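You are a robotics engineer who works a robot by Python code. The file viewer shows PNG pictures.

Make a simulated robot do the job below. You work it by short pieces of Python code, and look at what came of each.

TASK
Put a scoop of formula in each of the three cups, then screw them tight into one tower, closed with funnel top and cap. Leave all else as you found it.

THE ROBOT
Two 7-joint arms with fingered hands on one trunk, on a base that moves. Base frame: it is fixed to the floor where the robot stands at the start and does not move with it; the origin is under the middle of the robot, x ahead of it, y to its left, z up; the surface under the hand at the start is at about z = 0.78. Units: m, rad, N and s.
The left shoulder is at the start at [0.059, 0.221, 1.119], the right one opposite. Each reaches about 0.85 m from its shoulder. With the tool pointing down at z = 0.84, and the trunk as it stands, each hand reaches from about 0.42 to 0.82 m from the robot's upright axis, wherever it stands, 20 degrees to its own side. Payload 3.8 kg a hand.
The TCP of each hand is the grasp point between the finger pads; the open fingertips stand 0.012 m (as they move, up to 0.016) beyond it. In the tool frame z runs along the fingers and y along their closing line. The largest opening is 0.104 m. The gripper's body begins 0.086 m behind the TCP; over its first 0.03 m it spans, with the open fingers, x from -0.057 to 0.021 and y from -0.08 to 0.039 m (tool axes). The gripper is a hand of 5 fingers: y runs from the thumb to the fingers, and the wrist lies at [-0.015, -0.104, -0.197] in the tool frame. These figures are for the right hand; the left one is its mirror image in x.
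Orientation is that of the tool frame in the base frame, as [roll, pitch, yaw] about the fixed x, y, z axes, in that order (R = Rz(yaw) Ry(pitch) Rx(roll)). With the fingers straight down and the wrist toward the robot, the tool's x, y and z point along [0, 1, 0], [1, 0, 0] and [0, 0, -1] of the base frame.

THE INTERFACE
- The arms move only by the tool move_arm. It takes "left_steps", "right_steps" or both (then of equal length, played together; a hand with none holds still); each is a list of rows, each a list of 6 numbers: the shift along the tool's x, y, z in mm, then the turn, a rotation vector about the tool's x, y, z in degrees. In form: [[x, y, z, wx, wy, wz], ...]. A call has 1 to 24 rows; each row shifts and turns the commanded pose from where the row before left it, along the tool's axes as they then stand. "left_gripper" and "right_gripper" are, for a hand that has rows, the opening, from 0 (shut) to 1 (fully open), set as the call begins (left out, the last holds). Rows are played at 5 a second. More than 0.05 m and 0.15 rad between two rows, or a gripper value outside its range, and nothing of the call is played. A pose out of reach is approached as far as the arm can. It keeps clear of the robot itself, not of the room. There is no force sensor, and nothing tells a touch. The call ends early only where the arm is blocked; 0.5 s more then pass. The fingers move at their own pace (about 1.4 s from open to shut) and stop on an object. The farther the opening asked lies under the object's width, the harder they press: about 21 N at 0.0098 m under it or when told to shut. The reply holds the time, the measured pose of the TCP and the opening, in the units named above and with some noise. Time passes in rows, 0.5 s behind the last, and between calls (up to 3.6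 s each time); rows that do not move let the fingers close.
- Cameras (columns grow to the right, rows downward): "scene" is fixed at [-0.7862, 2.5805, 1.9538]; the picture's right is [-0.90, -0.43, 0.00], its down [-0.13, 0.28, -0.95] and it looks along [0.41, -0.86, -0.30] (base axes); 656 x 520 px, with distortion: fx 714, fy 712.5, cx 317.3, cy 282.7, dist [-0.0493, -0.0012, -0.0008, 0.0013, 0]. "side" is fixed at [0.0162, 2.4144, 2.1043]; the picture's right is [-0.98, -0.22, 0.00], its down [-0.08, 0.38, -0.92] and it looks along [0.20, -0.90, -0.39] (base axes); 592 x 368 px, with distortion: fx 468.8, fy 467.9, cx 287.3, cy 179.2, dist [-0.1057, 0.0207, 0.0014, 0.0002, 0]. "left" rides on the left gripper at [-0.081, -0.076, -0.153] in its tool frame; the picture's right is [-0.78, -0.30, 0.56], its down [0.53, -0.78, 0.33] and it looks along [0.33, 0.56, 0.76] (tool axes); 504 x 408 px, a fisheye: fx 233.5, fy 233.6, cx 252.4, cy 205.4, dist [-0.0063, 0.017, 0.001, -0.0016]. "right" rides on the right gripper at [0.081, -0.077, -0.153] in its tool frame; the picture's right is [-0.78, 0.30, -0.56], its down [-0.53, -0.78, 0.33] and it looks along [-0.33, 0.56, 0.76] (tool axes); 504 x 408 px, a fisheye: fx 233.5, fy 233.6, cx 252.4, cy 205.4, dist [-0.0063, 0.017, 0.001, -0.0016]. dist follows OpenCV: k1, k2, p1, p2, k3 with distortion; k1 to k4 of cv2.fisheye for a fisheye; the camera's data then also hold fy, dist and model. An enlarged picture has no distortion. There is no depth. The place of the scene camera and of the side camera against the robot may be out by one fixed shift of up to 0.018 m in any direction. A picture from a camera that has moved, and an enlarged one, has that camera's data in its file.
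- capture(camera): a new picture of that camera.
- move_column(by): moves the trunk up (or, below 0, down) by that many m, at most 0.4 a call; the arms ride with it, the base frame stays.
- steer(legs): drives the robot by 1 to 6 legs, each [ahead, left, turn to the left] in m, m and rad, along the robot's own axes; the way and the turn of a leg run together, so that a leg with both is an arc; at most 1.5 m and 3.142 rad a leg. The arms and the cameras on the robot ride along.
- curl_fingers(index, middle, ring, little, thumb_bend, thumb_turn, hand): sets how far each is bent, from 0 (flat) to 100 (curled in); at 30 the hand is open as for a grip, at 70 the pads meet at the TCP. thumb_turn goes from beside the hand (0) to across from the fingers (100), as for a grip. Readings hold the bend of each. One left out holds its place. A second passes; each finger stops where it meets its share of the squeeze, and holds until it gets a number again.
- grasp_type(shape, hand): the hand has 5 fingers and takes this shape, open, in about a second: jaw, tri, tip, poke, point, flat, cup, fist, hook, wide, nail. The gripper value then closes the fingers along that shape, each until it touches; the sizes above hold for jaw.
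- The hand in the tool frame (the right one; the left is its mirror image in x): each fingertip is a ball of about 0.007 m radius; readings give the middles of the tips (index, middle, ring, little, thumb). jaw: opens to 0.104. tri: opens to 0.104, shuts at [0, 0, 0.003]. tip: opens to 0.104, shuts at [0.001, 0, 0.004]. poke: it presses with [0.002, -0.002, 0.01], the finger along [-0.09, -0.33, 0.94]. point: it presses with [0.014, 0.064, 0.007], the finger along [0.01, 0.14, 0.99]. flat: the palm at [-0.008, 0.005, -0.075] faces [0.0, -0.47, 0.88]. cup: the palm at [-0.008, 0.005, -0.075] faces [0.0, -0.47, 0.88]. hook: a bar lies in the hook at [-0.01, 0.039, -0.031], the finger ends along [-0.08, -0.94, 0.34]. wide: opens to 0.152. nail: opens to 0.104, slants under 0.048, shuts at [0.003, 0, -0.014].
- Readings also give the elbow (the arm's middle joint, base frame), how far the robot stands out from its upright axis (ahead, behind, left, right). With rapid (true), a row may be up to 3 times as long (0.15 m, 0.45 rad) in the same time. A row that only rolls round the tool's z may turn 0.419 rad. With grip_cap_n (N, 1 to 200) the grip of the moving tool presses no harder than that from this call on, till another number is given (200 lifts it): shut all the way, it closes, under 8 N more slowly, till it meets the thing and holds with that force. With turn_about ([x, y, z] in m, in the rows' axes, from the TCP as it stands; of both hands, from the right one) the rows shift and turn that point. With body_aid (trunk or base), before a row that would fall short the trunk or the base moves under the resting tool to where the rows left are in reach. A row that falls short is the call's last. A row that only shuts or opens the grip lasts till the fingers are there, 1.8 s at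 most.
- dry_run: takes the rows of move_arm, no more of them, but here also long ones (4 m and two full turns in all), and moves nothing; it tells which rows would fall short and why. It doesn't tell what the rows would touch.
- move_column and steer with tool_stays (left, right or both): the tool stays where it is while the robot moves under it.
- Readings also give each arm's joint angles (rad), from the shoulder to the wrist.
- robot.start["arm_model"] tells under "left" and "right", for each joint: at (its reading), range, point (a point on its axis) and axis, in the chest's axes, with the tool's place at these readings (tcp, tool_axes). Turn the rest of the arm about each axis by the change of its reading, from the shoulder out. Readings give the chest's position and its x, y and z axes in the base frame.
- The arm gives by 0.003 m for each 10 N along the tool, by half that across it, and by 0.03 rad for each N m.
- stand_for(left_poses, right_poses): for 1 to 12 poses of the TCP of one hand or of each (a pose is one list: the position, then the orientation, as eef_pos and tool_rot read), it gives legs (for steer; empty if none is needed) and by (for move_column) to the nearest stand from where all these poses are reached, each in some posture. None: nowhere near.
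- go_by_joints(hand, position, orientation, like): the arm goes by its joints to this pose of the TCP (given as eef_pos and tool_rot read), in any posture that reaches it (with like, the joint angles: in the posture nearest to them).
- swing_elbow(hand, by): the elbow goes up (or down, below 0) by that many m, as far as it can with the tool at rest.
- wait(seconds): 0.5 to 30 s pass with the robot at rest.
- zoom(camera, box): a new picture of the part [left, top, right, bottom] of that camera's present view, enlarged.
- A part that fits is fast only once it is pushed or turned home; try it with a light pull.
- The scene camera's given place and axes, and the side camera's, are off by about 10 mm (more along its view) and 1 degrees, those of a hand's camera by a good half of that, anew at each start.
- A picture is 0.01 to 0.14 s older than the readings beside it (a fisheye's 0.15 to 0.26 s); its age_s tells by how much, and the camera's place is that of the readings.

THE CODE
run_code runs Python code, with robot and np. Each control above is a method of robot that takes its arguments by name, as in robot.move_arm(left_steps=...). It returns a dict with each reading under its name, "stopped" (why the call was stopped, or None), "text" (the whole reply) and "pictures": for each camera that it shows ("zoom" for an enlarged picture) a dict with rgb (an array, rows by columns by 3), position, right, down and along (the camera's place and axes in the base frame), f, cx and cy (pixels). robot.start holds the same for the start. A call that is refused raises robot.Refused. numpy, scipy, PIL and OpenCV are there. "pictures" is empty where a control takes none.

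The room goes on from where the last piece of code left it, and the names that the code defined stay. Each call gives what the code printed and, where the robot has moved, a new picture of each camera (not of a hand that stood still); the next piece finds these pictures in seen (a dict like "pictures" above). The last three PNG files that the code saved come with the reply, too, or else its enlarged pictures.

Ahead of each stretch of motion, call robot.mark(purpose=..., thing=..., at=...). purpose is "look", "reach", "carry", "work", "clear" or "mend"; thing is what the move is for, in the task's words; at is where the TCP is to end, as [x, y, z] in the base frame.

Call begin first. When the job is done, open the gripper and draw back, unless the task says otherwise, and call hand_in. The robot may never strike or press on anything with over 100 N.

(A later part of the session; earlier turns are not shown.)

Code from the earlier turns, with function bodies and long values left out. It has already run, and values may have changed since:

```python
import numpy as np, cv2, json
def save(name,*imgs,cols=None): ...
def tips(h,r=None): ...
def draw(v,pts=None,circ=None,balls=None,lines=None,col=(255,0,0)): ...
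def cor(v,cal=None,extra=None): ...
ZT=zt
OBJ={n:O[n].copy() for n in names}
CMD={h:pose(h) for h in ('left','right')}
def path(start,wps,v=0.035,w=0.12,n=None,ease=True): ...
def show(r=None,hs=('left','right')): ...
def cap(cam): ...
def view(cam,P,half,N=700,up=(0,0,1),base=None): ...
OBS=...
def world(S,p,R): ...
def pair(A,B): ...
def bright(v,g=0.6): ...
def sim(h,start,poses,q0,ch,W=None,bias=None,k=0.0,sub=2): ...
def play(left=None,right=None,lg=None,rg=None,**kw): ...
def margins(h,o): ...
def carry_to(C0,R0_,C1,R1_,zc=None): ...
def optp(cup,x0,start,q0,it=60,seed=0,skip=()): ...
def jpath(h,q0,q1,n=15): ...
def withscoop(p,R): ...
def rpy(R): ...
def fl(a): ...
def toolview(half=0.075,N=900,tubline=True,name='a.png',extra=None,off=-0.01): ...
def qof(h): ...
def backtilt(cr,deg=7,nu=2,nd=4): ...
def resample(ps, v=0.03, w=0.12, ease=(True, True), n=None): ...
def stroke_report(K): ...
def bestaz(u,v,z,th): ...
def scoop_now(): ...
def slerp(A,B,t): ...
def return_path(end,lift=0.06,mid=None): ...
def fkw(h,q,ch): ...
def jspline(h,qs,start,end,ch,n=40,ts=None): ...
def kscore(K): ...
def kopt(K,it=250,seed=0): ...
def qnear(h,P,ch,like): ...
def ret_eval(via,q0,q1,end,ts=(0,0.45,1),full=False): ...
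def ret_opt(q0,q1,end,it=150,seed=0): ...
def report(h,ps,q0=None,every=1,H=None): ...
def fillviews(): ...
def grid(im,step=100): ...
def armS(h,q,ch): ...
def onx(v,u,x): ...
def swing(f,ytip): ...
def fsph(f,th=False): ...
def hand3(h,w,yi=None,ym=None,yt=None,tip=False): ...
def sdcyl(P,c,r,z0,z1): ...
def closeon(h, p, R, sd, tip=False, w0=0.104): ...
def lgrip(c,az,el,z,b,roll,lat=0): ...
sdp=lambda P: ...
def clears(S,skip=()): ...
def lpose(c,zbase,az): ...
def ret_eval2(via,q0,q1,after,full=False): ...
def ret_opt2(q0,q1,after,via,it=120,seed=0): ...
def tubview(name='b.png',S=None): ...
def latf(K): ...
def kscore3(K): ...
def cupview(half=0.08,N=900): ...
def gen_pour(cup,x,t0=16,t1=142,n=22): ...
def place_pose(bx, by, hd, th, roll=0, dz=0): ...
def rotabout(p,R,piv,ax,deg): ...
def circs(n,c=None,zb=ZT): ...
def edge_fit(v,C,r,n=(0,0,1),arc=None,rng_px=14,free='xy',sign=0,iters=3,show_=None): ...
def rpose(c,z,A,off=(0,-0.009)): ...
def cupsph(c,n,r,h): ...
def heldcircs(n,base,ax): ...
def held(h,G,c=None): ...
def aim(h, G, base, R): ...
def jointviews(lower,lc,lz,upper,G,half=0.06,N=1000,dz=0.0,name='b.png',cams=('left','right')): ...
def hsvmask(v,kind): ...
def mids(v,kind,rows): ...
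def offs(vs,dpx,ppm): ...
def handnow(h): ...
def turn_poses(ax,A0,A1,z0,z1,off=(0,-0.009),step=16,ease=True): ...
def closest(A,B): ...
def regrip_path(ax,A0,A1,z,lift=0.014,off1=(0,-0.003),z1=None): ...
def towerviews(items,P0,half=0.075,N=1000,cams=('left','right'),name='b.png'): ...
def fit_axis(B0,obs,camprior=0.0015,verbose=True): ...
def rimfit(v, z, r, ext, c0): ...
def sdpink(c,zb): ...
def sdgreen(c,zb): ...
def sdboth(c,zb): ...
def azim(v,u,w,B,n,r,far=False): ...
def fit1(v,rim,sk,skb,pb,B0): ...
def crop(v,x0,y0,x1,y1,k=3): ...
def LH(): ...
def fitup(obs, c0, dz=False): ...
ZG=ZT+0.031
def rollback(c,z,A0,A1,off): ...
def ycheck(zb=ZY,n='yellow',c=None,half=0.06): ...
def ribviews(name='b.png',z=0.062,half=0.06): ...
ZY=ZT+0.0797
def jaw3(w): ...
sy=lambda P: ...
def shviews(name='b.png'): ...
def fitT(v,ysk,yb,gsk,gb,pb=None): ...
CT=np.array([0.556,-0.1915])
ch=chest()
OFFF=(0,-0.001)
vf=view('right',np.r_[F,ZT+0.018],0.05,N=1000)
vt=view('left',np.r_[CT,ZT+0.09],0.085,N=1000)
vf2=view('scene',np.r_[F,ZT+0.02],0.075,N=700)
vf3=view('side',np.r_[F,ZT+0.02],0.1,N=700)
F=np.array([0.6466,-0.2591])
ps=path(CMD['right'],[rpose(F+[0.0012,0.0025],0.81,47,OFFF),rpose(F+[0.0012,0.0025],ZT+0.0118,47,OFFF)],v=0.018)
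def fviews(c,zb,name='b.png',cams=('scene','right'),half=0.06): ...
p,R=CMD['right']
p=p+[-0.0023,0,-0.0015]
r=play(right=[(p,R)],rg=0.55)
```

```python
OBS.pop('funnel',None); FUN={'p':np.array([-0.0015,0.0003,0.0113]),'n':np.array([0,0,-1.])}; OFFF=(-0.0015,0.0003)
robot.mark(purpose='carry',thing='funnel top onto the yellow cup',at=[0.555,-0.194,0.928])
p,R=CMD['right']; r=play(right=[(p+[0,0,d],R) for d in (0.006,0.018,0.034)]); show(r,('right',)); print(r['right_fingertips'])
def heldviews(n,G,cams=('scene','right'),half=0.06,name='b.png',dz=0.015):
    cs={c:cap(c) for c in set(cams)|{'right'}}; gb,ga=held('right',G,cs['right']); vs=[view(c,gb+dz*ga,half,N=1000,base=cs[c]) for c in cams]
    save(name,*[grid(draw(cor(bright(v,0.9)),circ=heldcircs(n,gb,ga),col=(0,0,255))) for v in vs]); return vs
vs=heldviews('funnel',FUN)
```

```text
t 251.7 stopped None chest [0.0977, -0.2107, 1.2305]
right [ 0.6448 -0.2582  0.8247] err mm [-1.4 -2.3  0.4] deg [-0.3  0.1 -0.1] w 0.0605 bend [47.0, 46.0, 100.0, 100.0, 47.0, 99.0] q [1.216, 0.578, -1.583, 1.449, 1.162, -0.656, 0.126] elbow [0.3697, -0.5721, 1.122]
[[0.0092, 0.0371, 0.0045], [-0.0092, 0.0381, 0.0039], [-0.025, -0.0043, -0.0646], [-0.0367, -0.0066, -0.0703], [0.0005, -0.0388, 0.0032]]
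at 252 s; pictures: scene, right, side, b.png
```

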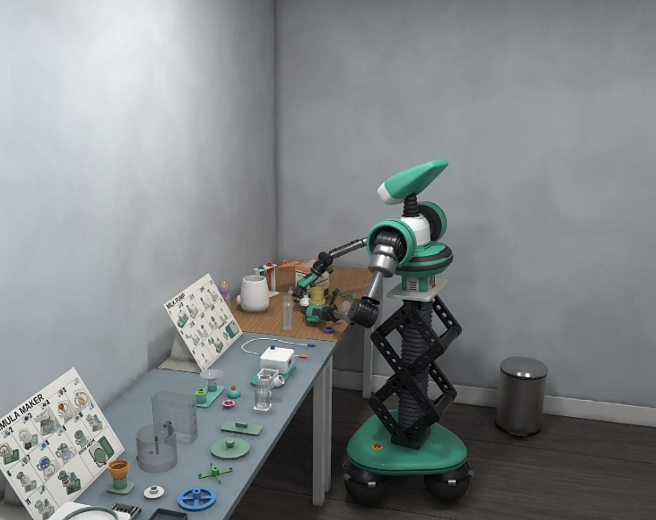

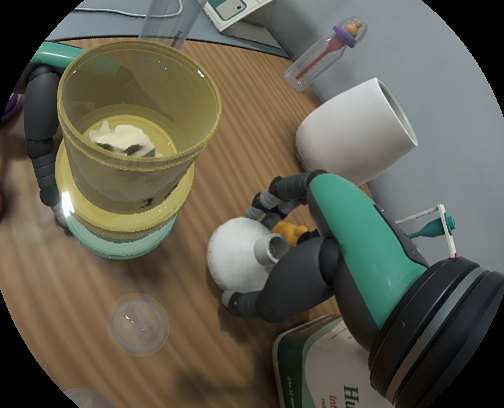

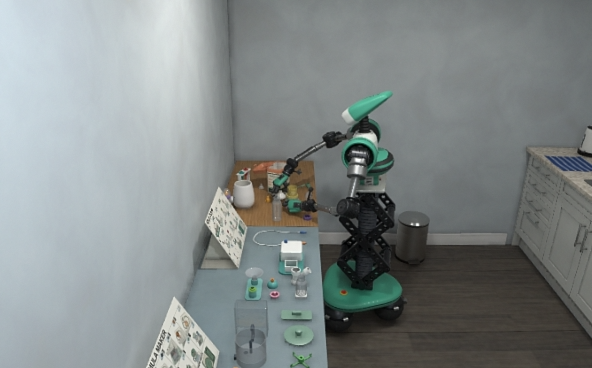

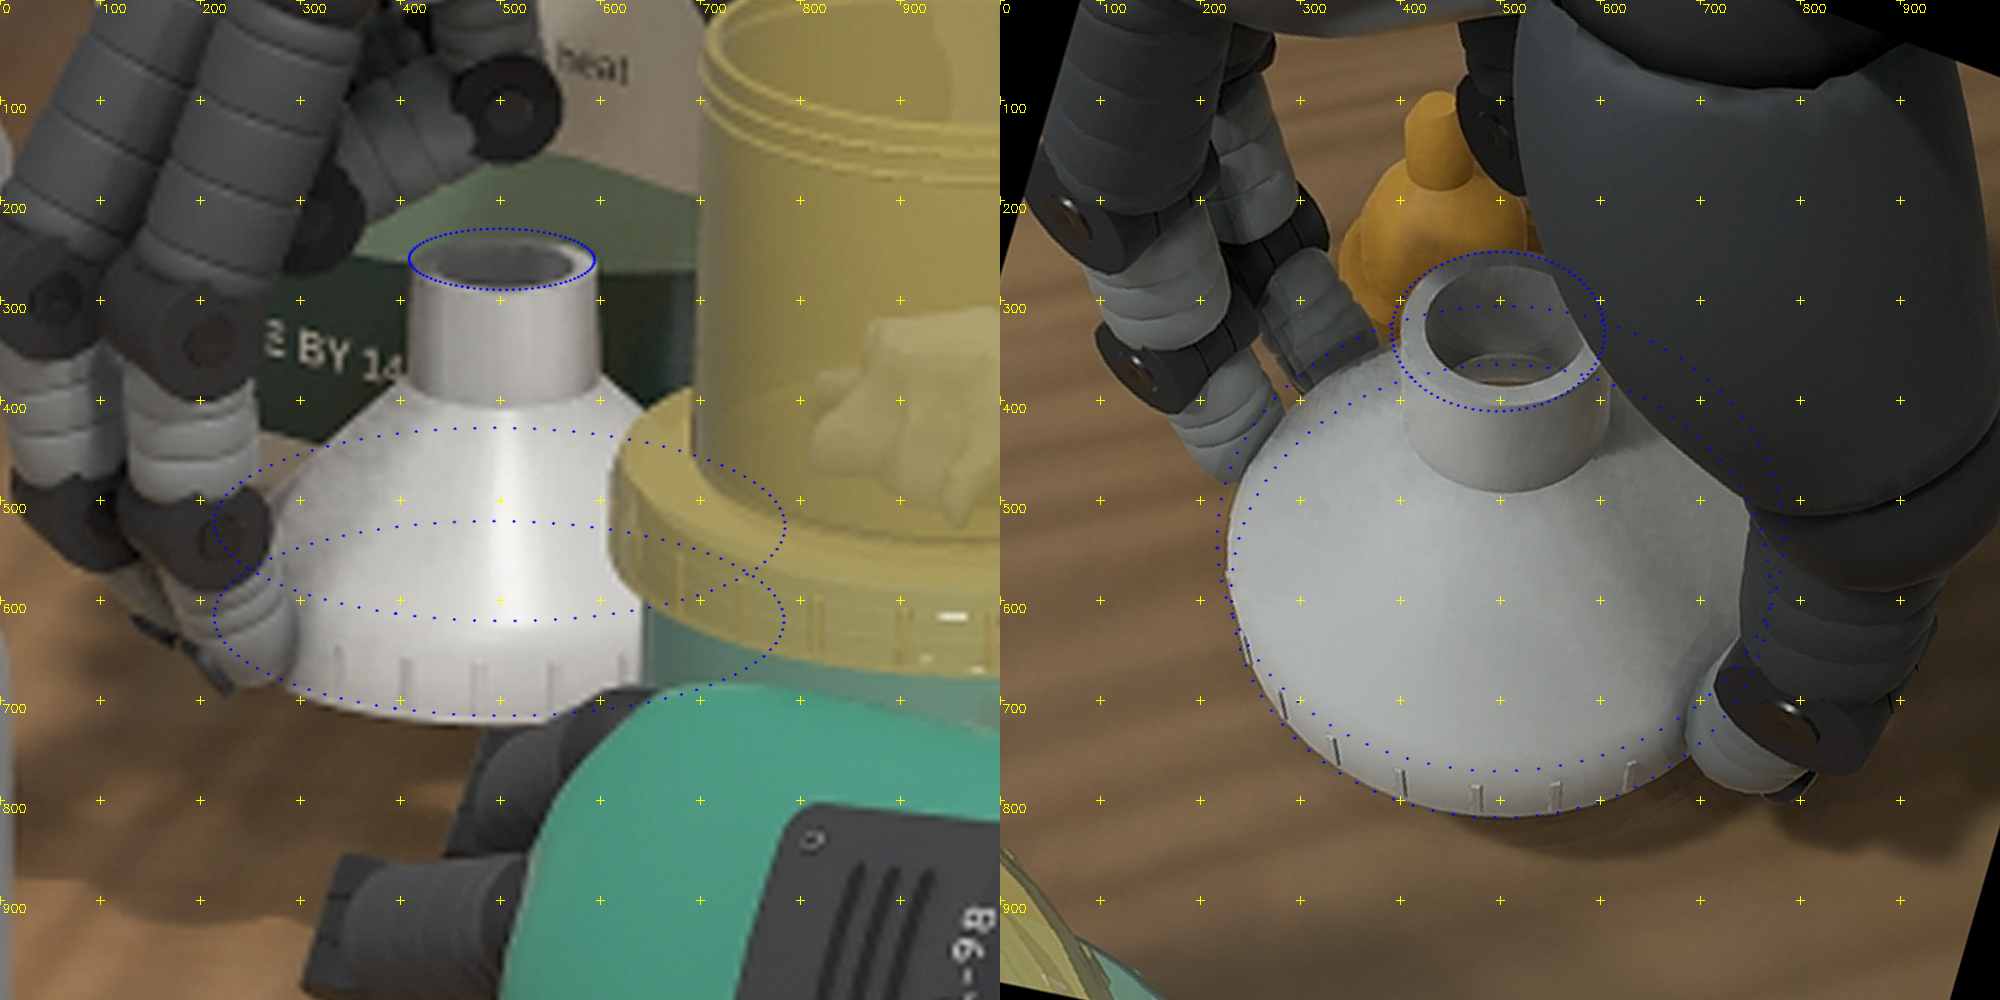

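```python
va=view('left',np.r_[CT,ZT+0.125],0.055,N=1000); vb=view('right',np.r_[CT,ZT+0.125],0.06,N=1000)
save('b.png',*[grid(draw(cor(bright(v,0.9)),circ=circs('yellow',CT,ZY))) for v in (va,vb)])
CTop=np.array([0.5548,-0.194])
ps=path(CMD['right'],[rpose(F,0.885,50,OFFF),rpose(F+[-0.012,0.008],0.938,62,OFFF),rpose((F+CTop)/2,0.958,85,OFFF),rpose(CTop+[0.012,-0.006],0.953,112,OFFF),rpose(CTop+[0.0012,0.002],0.9362,125,OFFF)],v=0.03,w=0.14)
al=ps+turn_poses(CTop,125,-28,0.926,0.925,OFFF,step=16)+turn_poses(CTop,-28,142,0.926,0.925,OFFF,step=21)
o=sim('right',None,al,qof('right'),ch); L=LH(); Hc=handnow('right')
for a,oo,m in zip(al,o,margins('right',o)):
    W=world(Hc,*a); K=cupsph(a[0]+a[1]@FUN['p'],[0,0,1.],0.0345,0.013)
    print(np.round(a[0],3),clears(W)[:2],'L',round(pair(W,L)*1e3),'fun',clears(K)[:1],clears(armS('right',oo[:7],ch))[:1],round(m.min(),2))
```

```text
[ 0.646 -0.257  0.836] [('tub', 28), ('teat3', 36)] L 65 fun [('tower', 34)] [('tub', 58)] 0.98
[ 0.646 -0.258  0.859] [('tub', 32), ('teat3', 50)] L 72 fun [('tower', 39)] [('tub', 74)] 1.0
[ 0.645 -0.258  0.887] [('tub', 46), ('tower', 64)] L 86 fun [('tower', 40)] [('tub', 97)] 0.98
[ 0.64  -0.255  0.918] [('tub', 60), ('tower', 62)] L 101 fun [('tower', 41)] [('tub', 123)] 0.96
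[ 0.632 -0.25   0.939] [('tower', 50), ('tub', 73)] L 110 fun [('tower', 33)] [('tub', 142)] 0.95
[ 0.622 -0.243  0.949] [('tower', 37), ('tub', 80)] L 109 fun [('tower', 26)] [('tub', 151)] 0.96
[ 0.61  -0.234  0.956] [('tower', 28), ('tub', 90)] L 107 fun [('tower', 23)] [('tub', 158)] 0.97
[ 0.598 -0.226  0.958] [('tower', 23), ('tub', 99)] L 103 fun [('tower', 24)] [('tub', 160)] 0.97
[ 0.588 -0.218  0.958] [('tower', 23), ('tub', 108)] L 96 fun [('tower', 24)] [('tub', 161)] 0.91
[ 0.578 -0.211  0.956] [('tower', 21), ('tub', 117)] L 89 fun [('tower', 22)] [('tub', 161)] 0.85
[ 0.569 -0.204  0.954] [('tower', 19), ('bottle', 120)] L 82 fun [('tower', 20)] [('tub', 161)] 0.78
[ 0.562 -0.198  0.95 ] [('tower', 15), ('bottle', 120)] L 76 fun [('tower', 16)] [('tub', 160)] 0.71
[ 0.557 -0.195  0.941] [('tower', 7), ('teat1', 116)] L 68 fun [('tower', 7)] [('tub', 154)] 0.66
[ 0.555 -0.193  0.936] [('tower', 3), ('teat1', 112)] L 63 fun [('tower', 2)] [('tub', 150)] 0.64
[ 0.554 -0.195  0.926] [('tower', -3), ('teat1', 100)] L 55 fun [('tower', -8)] [('tub', 142)] 0.73
[ 0.553 -0.195  0.926] [('tower', -3), ('teat1', 98)] L 53 fun [('tower', -8)] [('tub', 144)] 0.9
[ 0.553 -0.194  0.926] [('tower', -3), ('teat1', 97)] L 53 fun [('tower', -8)] [('tub', 154)] 0.86
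[ 0.553 -0.194  0.926] [('tower', -3), ('teat1', 98)] L 52 fun [('tower', -8)] [('tub', 169)] 0.74
[ 0.553 -0.193  0.926] [('tower', -3), ('teat1', 100)] L 54 fun [('tower', -8)] [('tower', 172)] 0.64
[ 0.554 -0.193  0.925] [('tower', -3), ('teat1', 103)] L 58 fun [('tower', -9)] [('tower', 172)] 0.58
[ 0.554 -0.193  0.925] [('tower', -3), ('teat1', 108)] L 64 fun [('tower', -9)] [('tower', 172)] 0.55
[ 0.554 -0.193  0.925] [('tower', -3), ('teat1', 113)] L 68 fun [('tower', -9)] [('tower', 172)] 0.56
[ 0.555 -0.192  0.925] [('tower', -2), ('teat1', 112)] L 74 fun [('tower', -9)] [('tower', 171)] 0.46
[ 0.555 -0.192  0.925] [('tower', -2), ('teat1', 107)] L 70 fun [('tower', -9)] [('tower', 171)] 0.28
[ 0.555 -0.193  0.925] [('tower', -1), ('teat1', 104)] L 69 fun [('tower', -9)] [('tower', 171)] 0.18
[ 0.555 -0.192  0.926] [('tower', -2), ('teat1', 107)] L 70 fun [('tower', -8)] [('tower', 172)] 0.27
[ 0.555 -0.192  0.926] [('tower', -2), ('teat1', 114)] L 73 fun [('tower', -8)] [('tower', 172)] 0.51
[ 0.554 -0.193  0.926] [('tower', -3), ('teat1', 111)] L 67 fun [('tower', -8)] [('tower', 172)] 0.55
[ 0.554 -0.193  0.926] [('tower', -3), ('teat1', 104)] L 60 fun [('tower', -8)] [('tower', 172)] 0.57
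[ 0.553 -0.193  0.926] [('tower', -3), ('teat1', 100)] L 54 fun [('tower', -9)] [('tower', 172)] 0.64
[ 0.553 -0.194  0.925] [('tower', -3), ('teat1', 97)] L 52 fun [('tower', -9)] [('tub', 165)] 0.76
[ 0.553 -0.194  0.925] [('tower', -3), ('teat1', 97)] L 53 fun [('tower', -9)] [('tub', 149)] 0.9
[ 0.554 -0.195  0.925] [('tower', -3), ('teat1', 98)] L 53 fun [('tower', -9)] [('tub', 141)] 0.84
[ 0.554 -0.195  0.925] [('tower', -2), ('teat1', 102)] L 57 fun [('tower', -9)] [('tub', 144)] 0.65
[ 0.554 -0.195  0.925] [('tower', -2), ('teat1', 105)] L 60 fun [('tower', -9)] [('tub', 147)] 0.53
at 252 s; pictures: b.png
```

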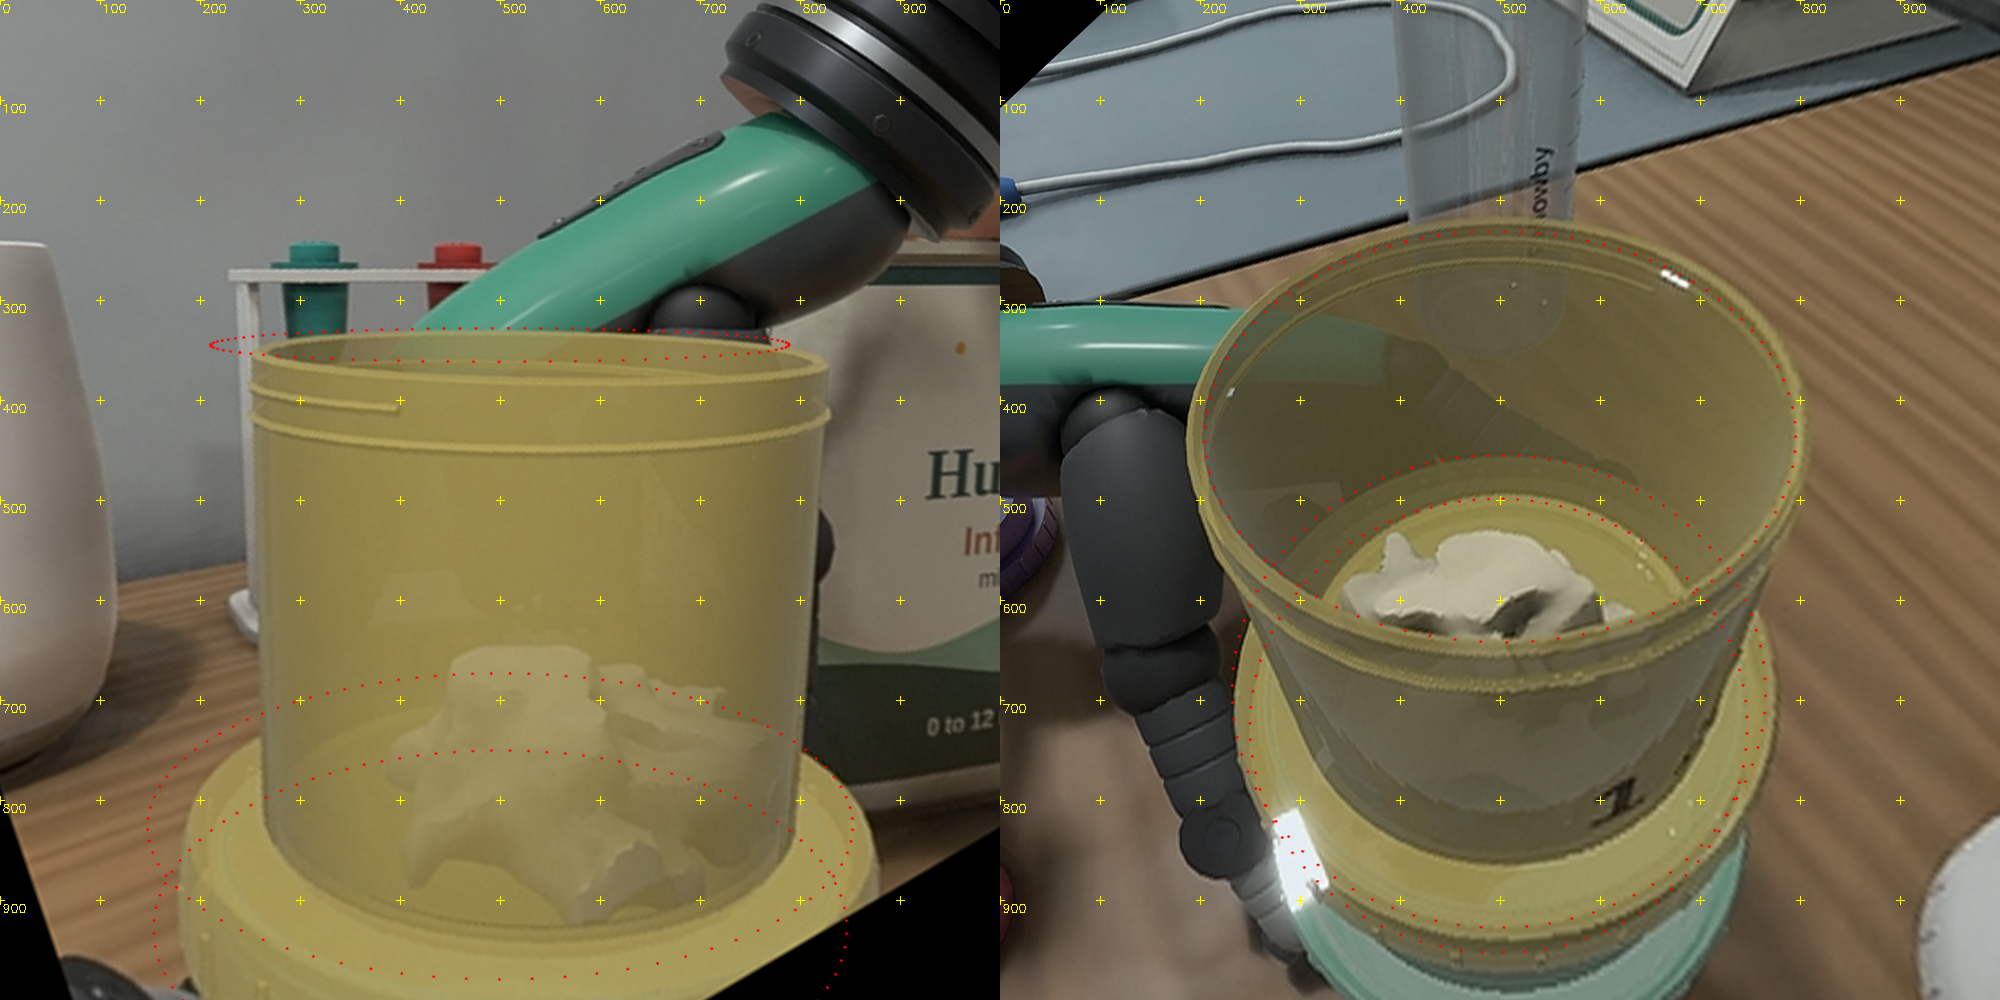

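```python
CTop=np.array([0.5548,-0.195]); ZY=ZT+0.0788
ps=path(CMD['right'],[rpose(F,0.885,50,OFFF),rpose(F+[-0.012,0.008],0.938,62,OFFF),rpose((F+CTop)/2,0.958,85,OFFF),rpose(CTop+[0.012,-0.006],0.953,112,OFFF),rpose(CTop+[0.0014,0.002],0.9362,125,OFFF)],v=0.03,w=0.14)
r=play(right=ps); show(r); print(r['right_fingertips'])
vs=jointviews('yellow',CTop,ZY,'funnel',FUN,half=0.055)
vs2=jointviews('yellow',CTop,ZY,'funnel',FUN,half=0.055,cams=('scene','side'),name='a.png')
```

```text
t 255.0 stopped None chest [0.0978, -0.2093, 1.2297]
left [ 0.5507 -0.1827  0.8016] err mm [-1.5 -1.8  0.1] deg [-0.1  0.2  0.3] w 0.0812 bend [35.0, 42.0, 100.0, 100.0, 40.0, 99.0] q [0.108, 0.688, -0.824, 1.792, -0.642, -0.258, 2.3] elbow [0.1792, 0.1794, 0.9919]
right [ 0.5552 -0.1963  0.9374] err mm [ 0.1 -2.2  1.2] deg [-0.1  0.1 -0.2] w 0.0608 bend [47.0, 46.0, 100.0, 100.0, 47.0, 99.0] q [1.337, 0.365, -1.408, 1.318, 1.915, -1.374, -1.337] elbow [0.4028, -0.517, 1.1487]
[[0.0092, 0.0371, 0.0045], [-0.0081, 0.0375, 0.004], [-0.0251, -0.0044, -0.066], [-0.0367, -0.0066, -0.0703], [0.0005, -0.0388, 0.0032]]
held base [ 0.5556 -0.1935  0.926 ]
held base [ 0.5556 -0.1935  0.926 ]
at 255 s; pictures: scene, right, side, b.png, a.png
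```

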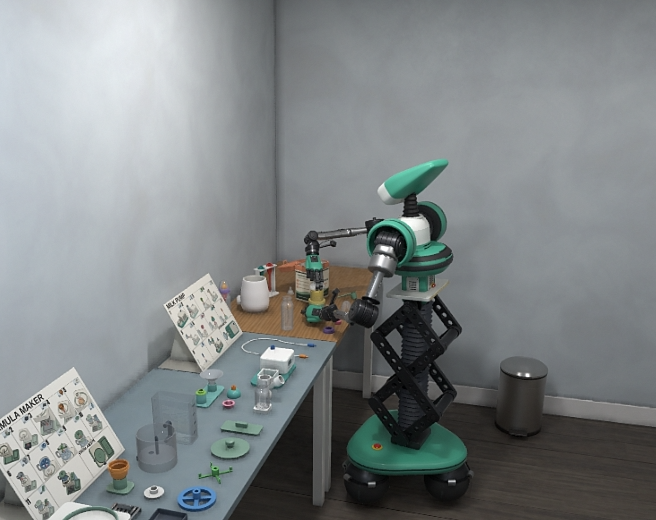

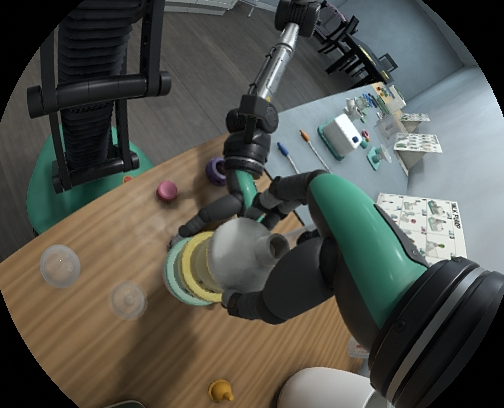

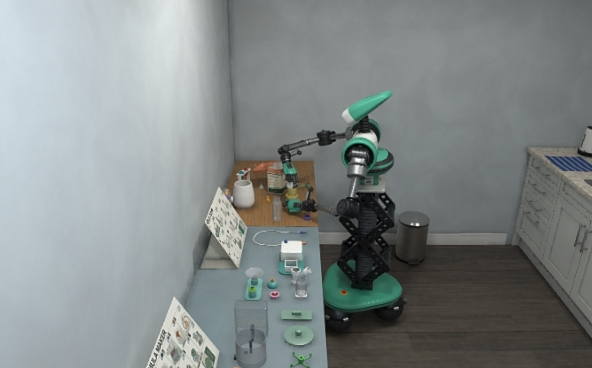

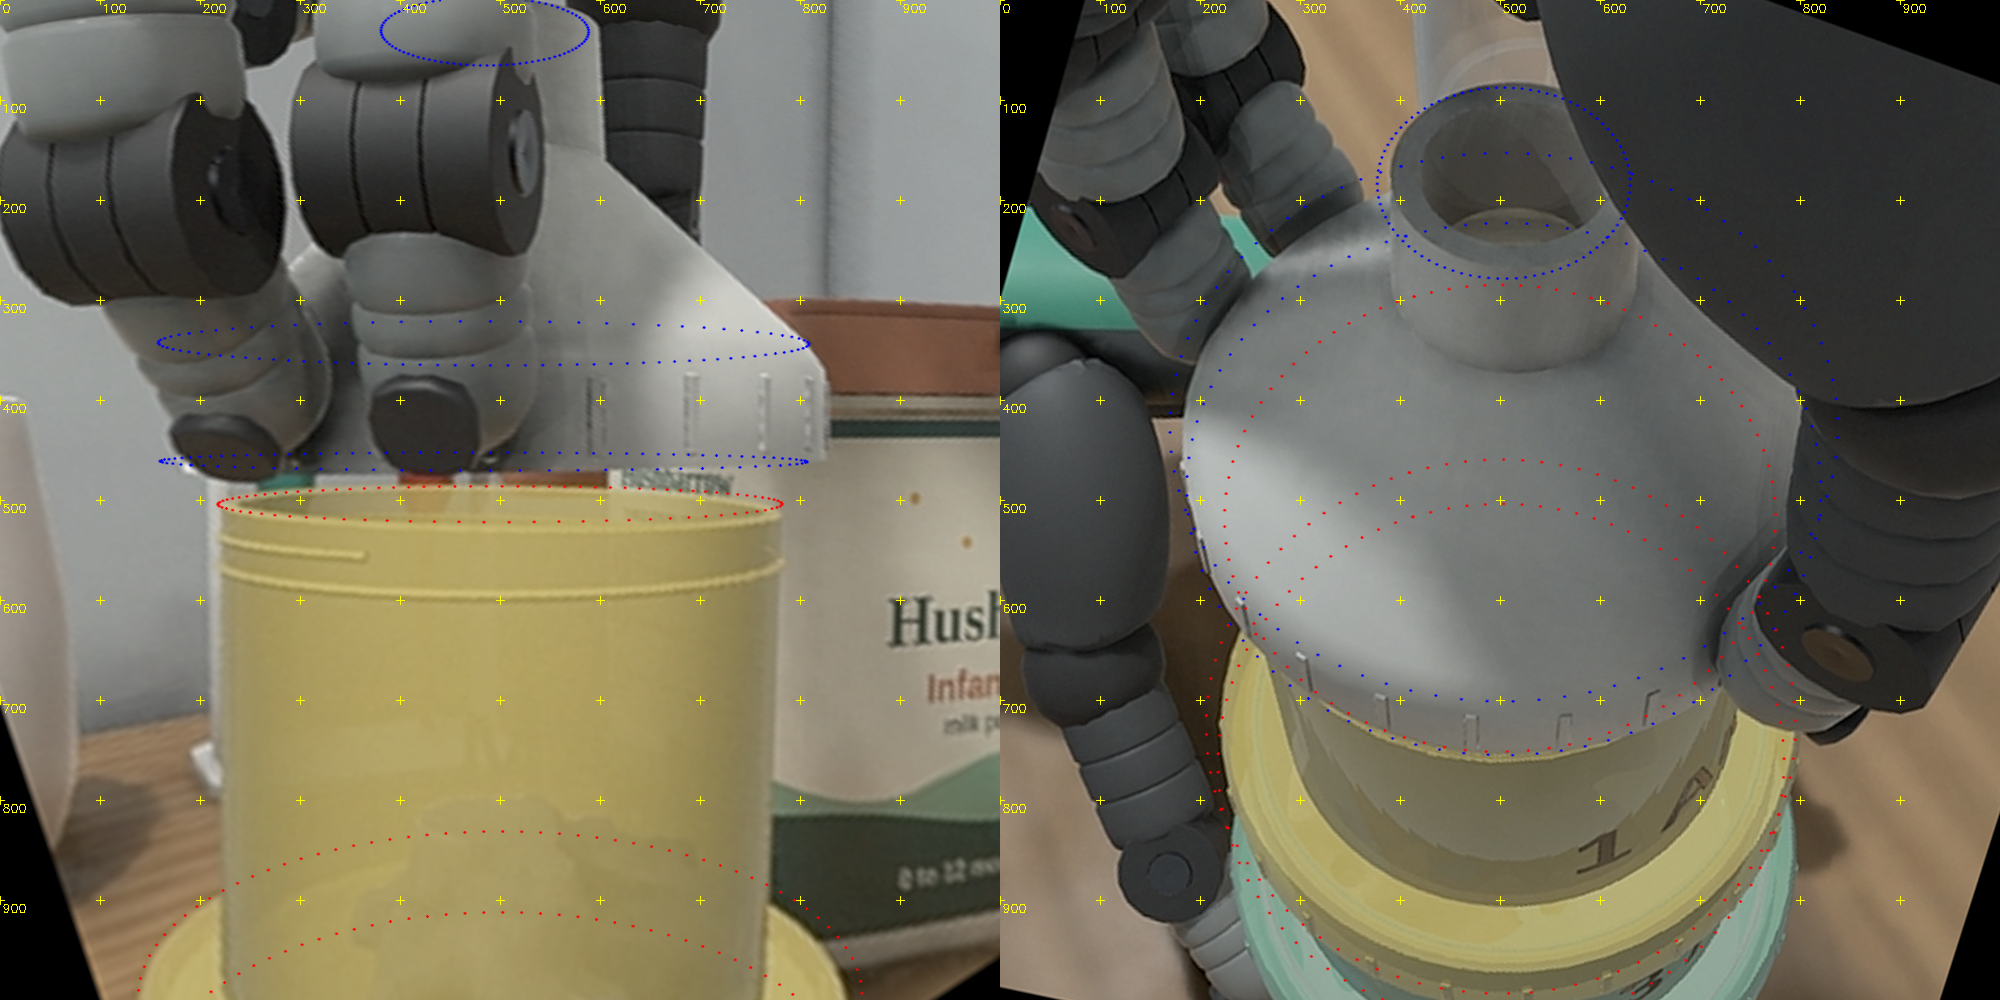

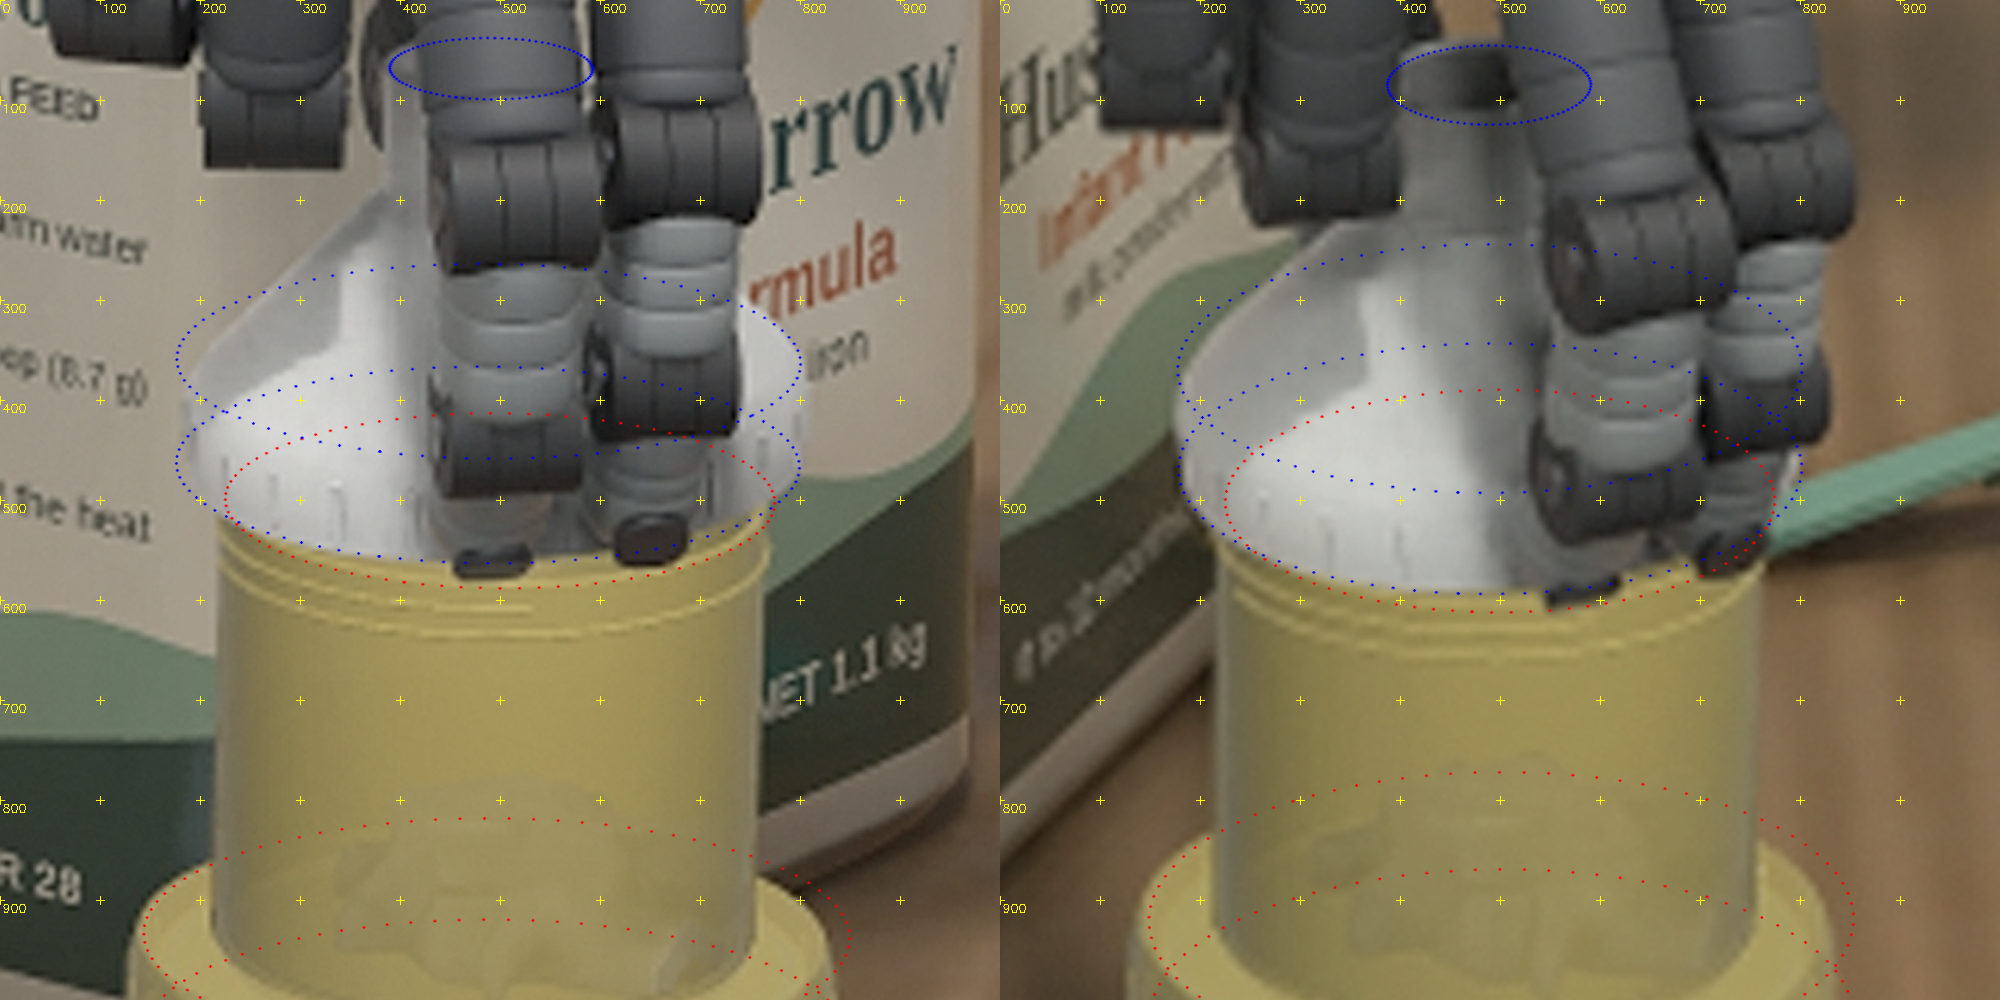

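```python
p,R=CMD['right']
r=play(right=[(p-[0,0,d],R) for d in (0.004,0.008,0.0105,0.0118)]); show(r,('right',)); print(r['right_fingertips'])
vsF0=jointviews('yellow',CTop,ZY,'funnel',FUN,half=0.055,cams=('left','scene'))
```

```text
t 256.2 stopped None chest [0.0976, -0.2094, 1.2297]
right [ 0.5549 -0.1961  0.9267] err mm [-0.2 -2.   2.3] deg [ 0.   0.  -0.4] w 0.061 bend [47.0, 47.0, 100.0, 100.0, 46.0, 99.0] q [1.319, 0.36, -1.412, 1.304, 1.904, -1.363, -1.353] elbow [0.4024, -0.5125, 1.1421]
[[0.0092, 0.0371, 0.0045], [-0.0087, 0.0378, 0.004], [-0.0251, -0.0044, -0.066], [-0.0367, -0.0066, -0.0703], [0.0005, -0.0388, 0.0032]]
held base [ 0.5571 -0.1932  0.9172]
at 256 s; pictures: scene, right, side, b.png
```

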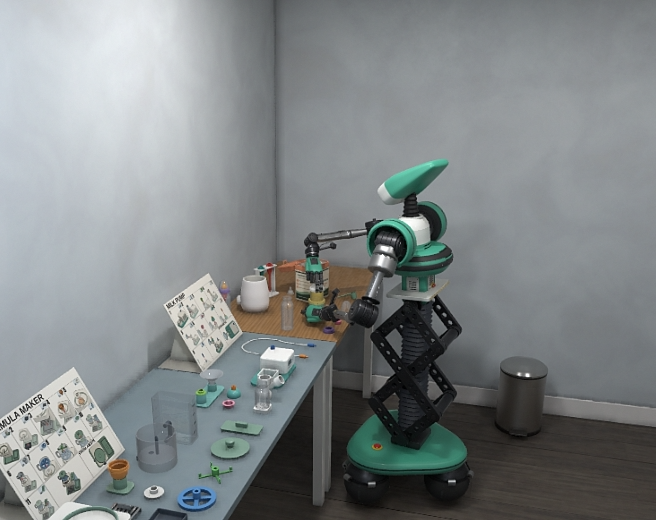

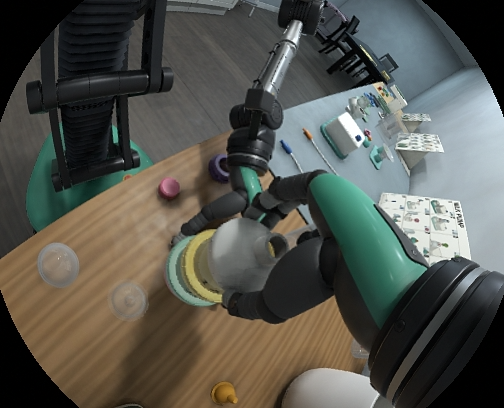

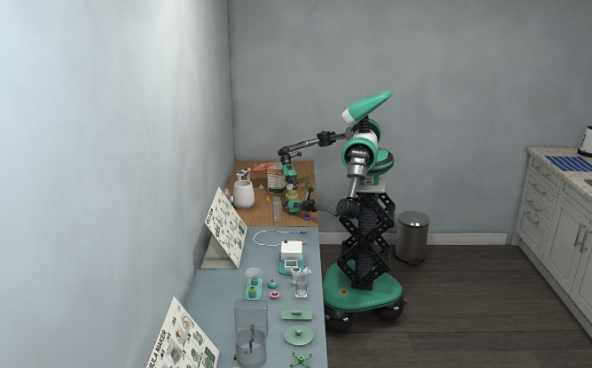

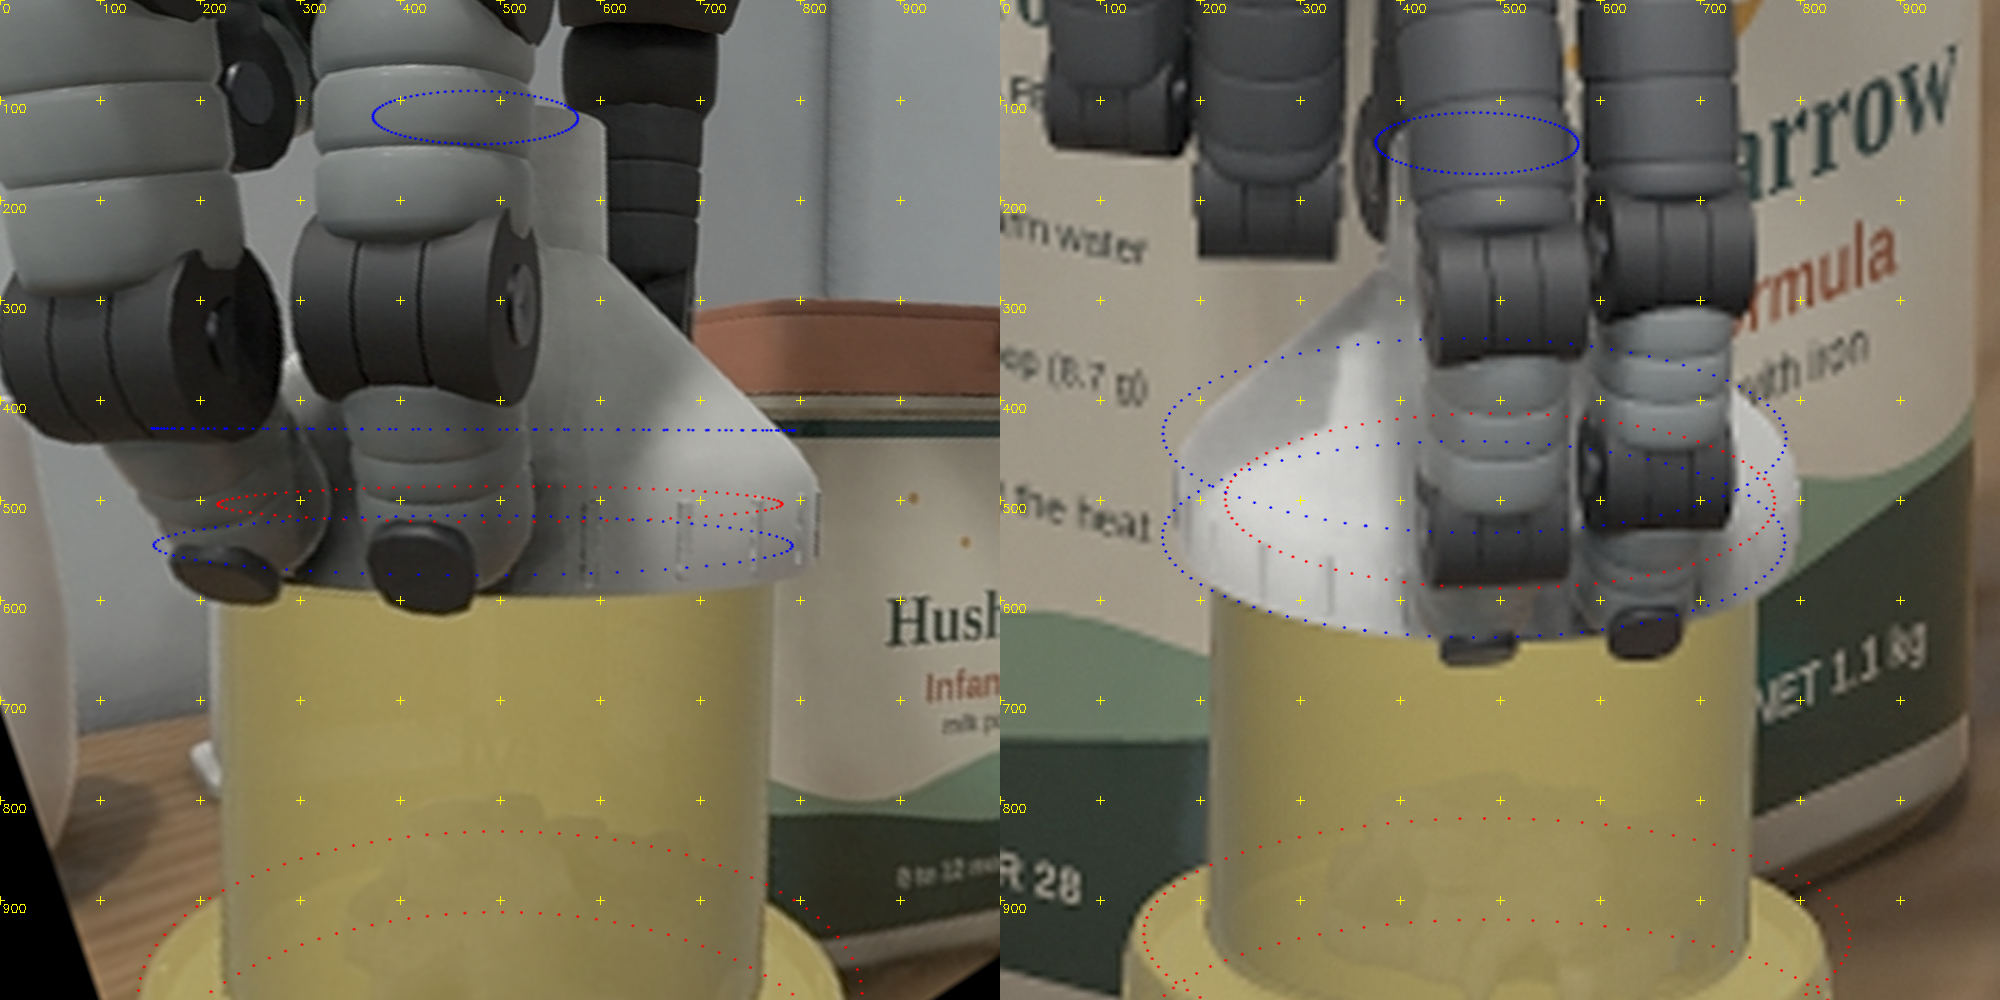

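```python
p,R=CMD['right']; CF=(p+R@np.r_[OFFF,0])[:2]; print(CF)
robot.mark(purpose='work',thing='screw the funnel top onto the yellow cup',at=[0.555,-0.195,0.925])
ps=turn_poses(CF,125,-28,0.9238,0.9228,OFFF,step=8.2)
r=play(right=ps); show(r); print(r['right_fingertips'])
vsF1=jointviews('yellow',CTop,ZY,'funnel',FUN,half=0.055,cams=('left','scene'))
```

```text
[ 0.5562 -0.193 ]
t 260.7 stopped None chest [0.0974, -0.2095, 1.2298]
left [ 0.551  -0.1826  0.8007] err mm [-1.2 -1.7 -0.8] deg [-0.2  0.4  0.1] w 0.0817 bend [35.0, 42.0, 100.0, 100.0, 40.0, 99.0] q [0.113, 0.689, -0.827, 1.791, -0.637, -0.258, 2.3] elbow [0.1774, 0.1787, 0.9898]
right [ 0.5578 -0.1934  0.9265] err mm [ 1.2 -1.9  3.7] deg [ 0.  -0.2  0.1] w 0.0609 bend [47.0, 46.0, 100.0, 100.0, 46.0, 100.0] q [1.201, 0.248, -1.463, 1.775, 0.532, -1.861, 1.834] elbow [0.3977, -0.479, 1.1091]
[[0.01, 0.0356, 0.0039], [-0.0087, 0.0378, 0.004], [-0.0251, -0.0044, -0.066], [-0.0367, -0.0066, -0.0703], [0.0005, -0.0388, 0.0032]]
held base [ 0.5571 -0.1965  0.9151]
at 261 s; pictures: scene, right, side, b.png
```

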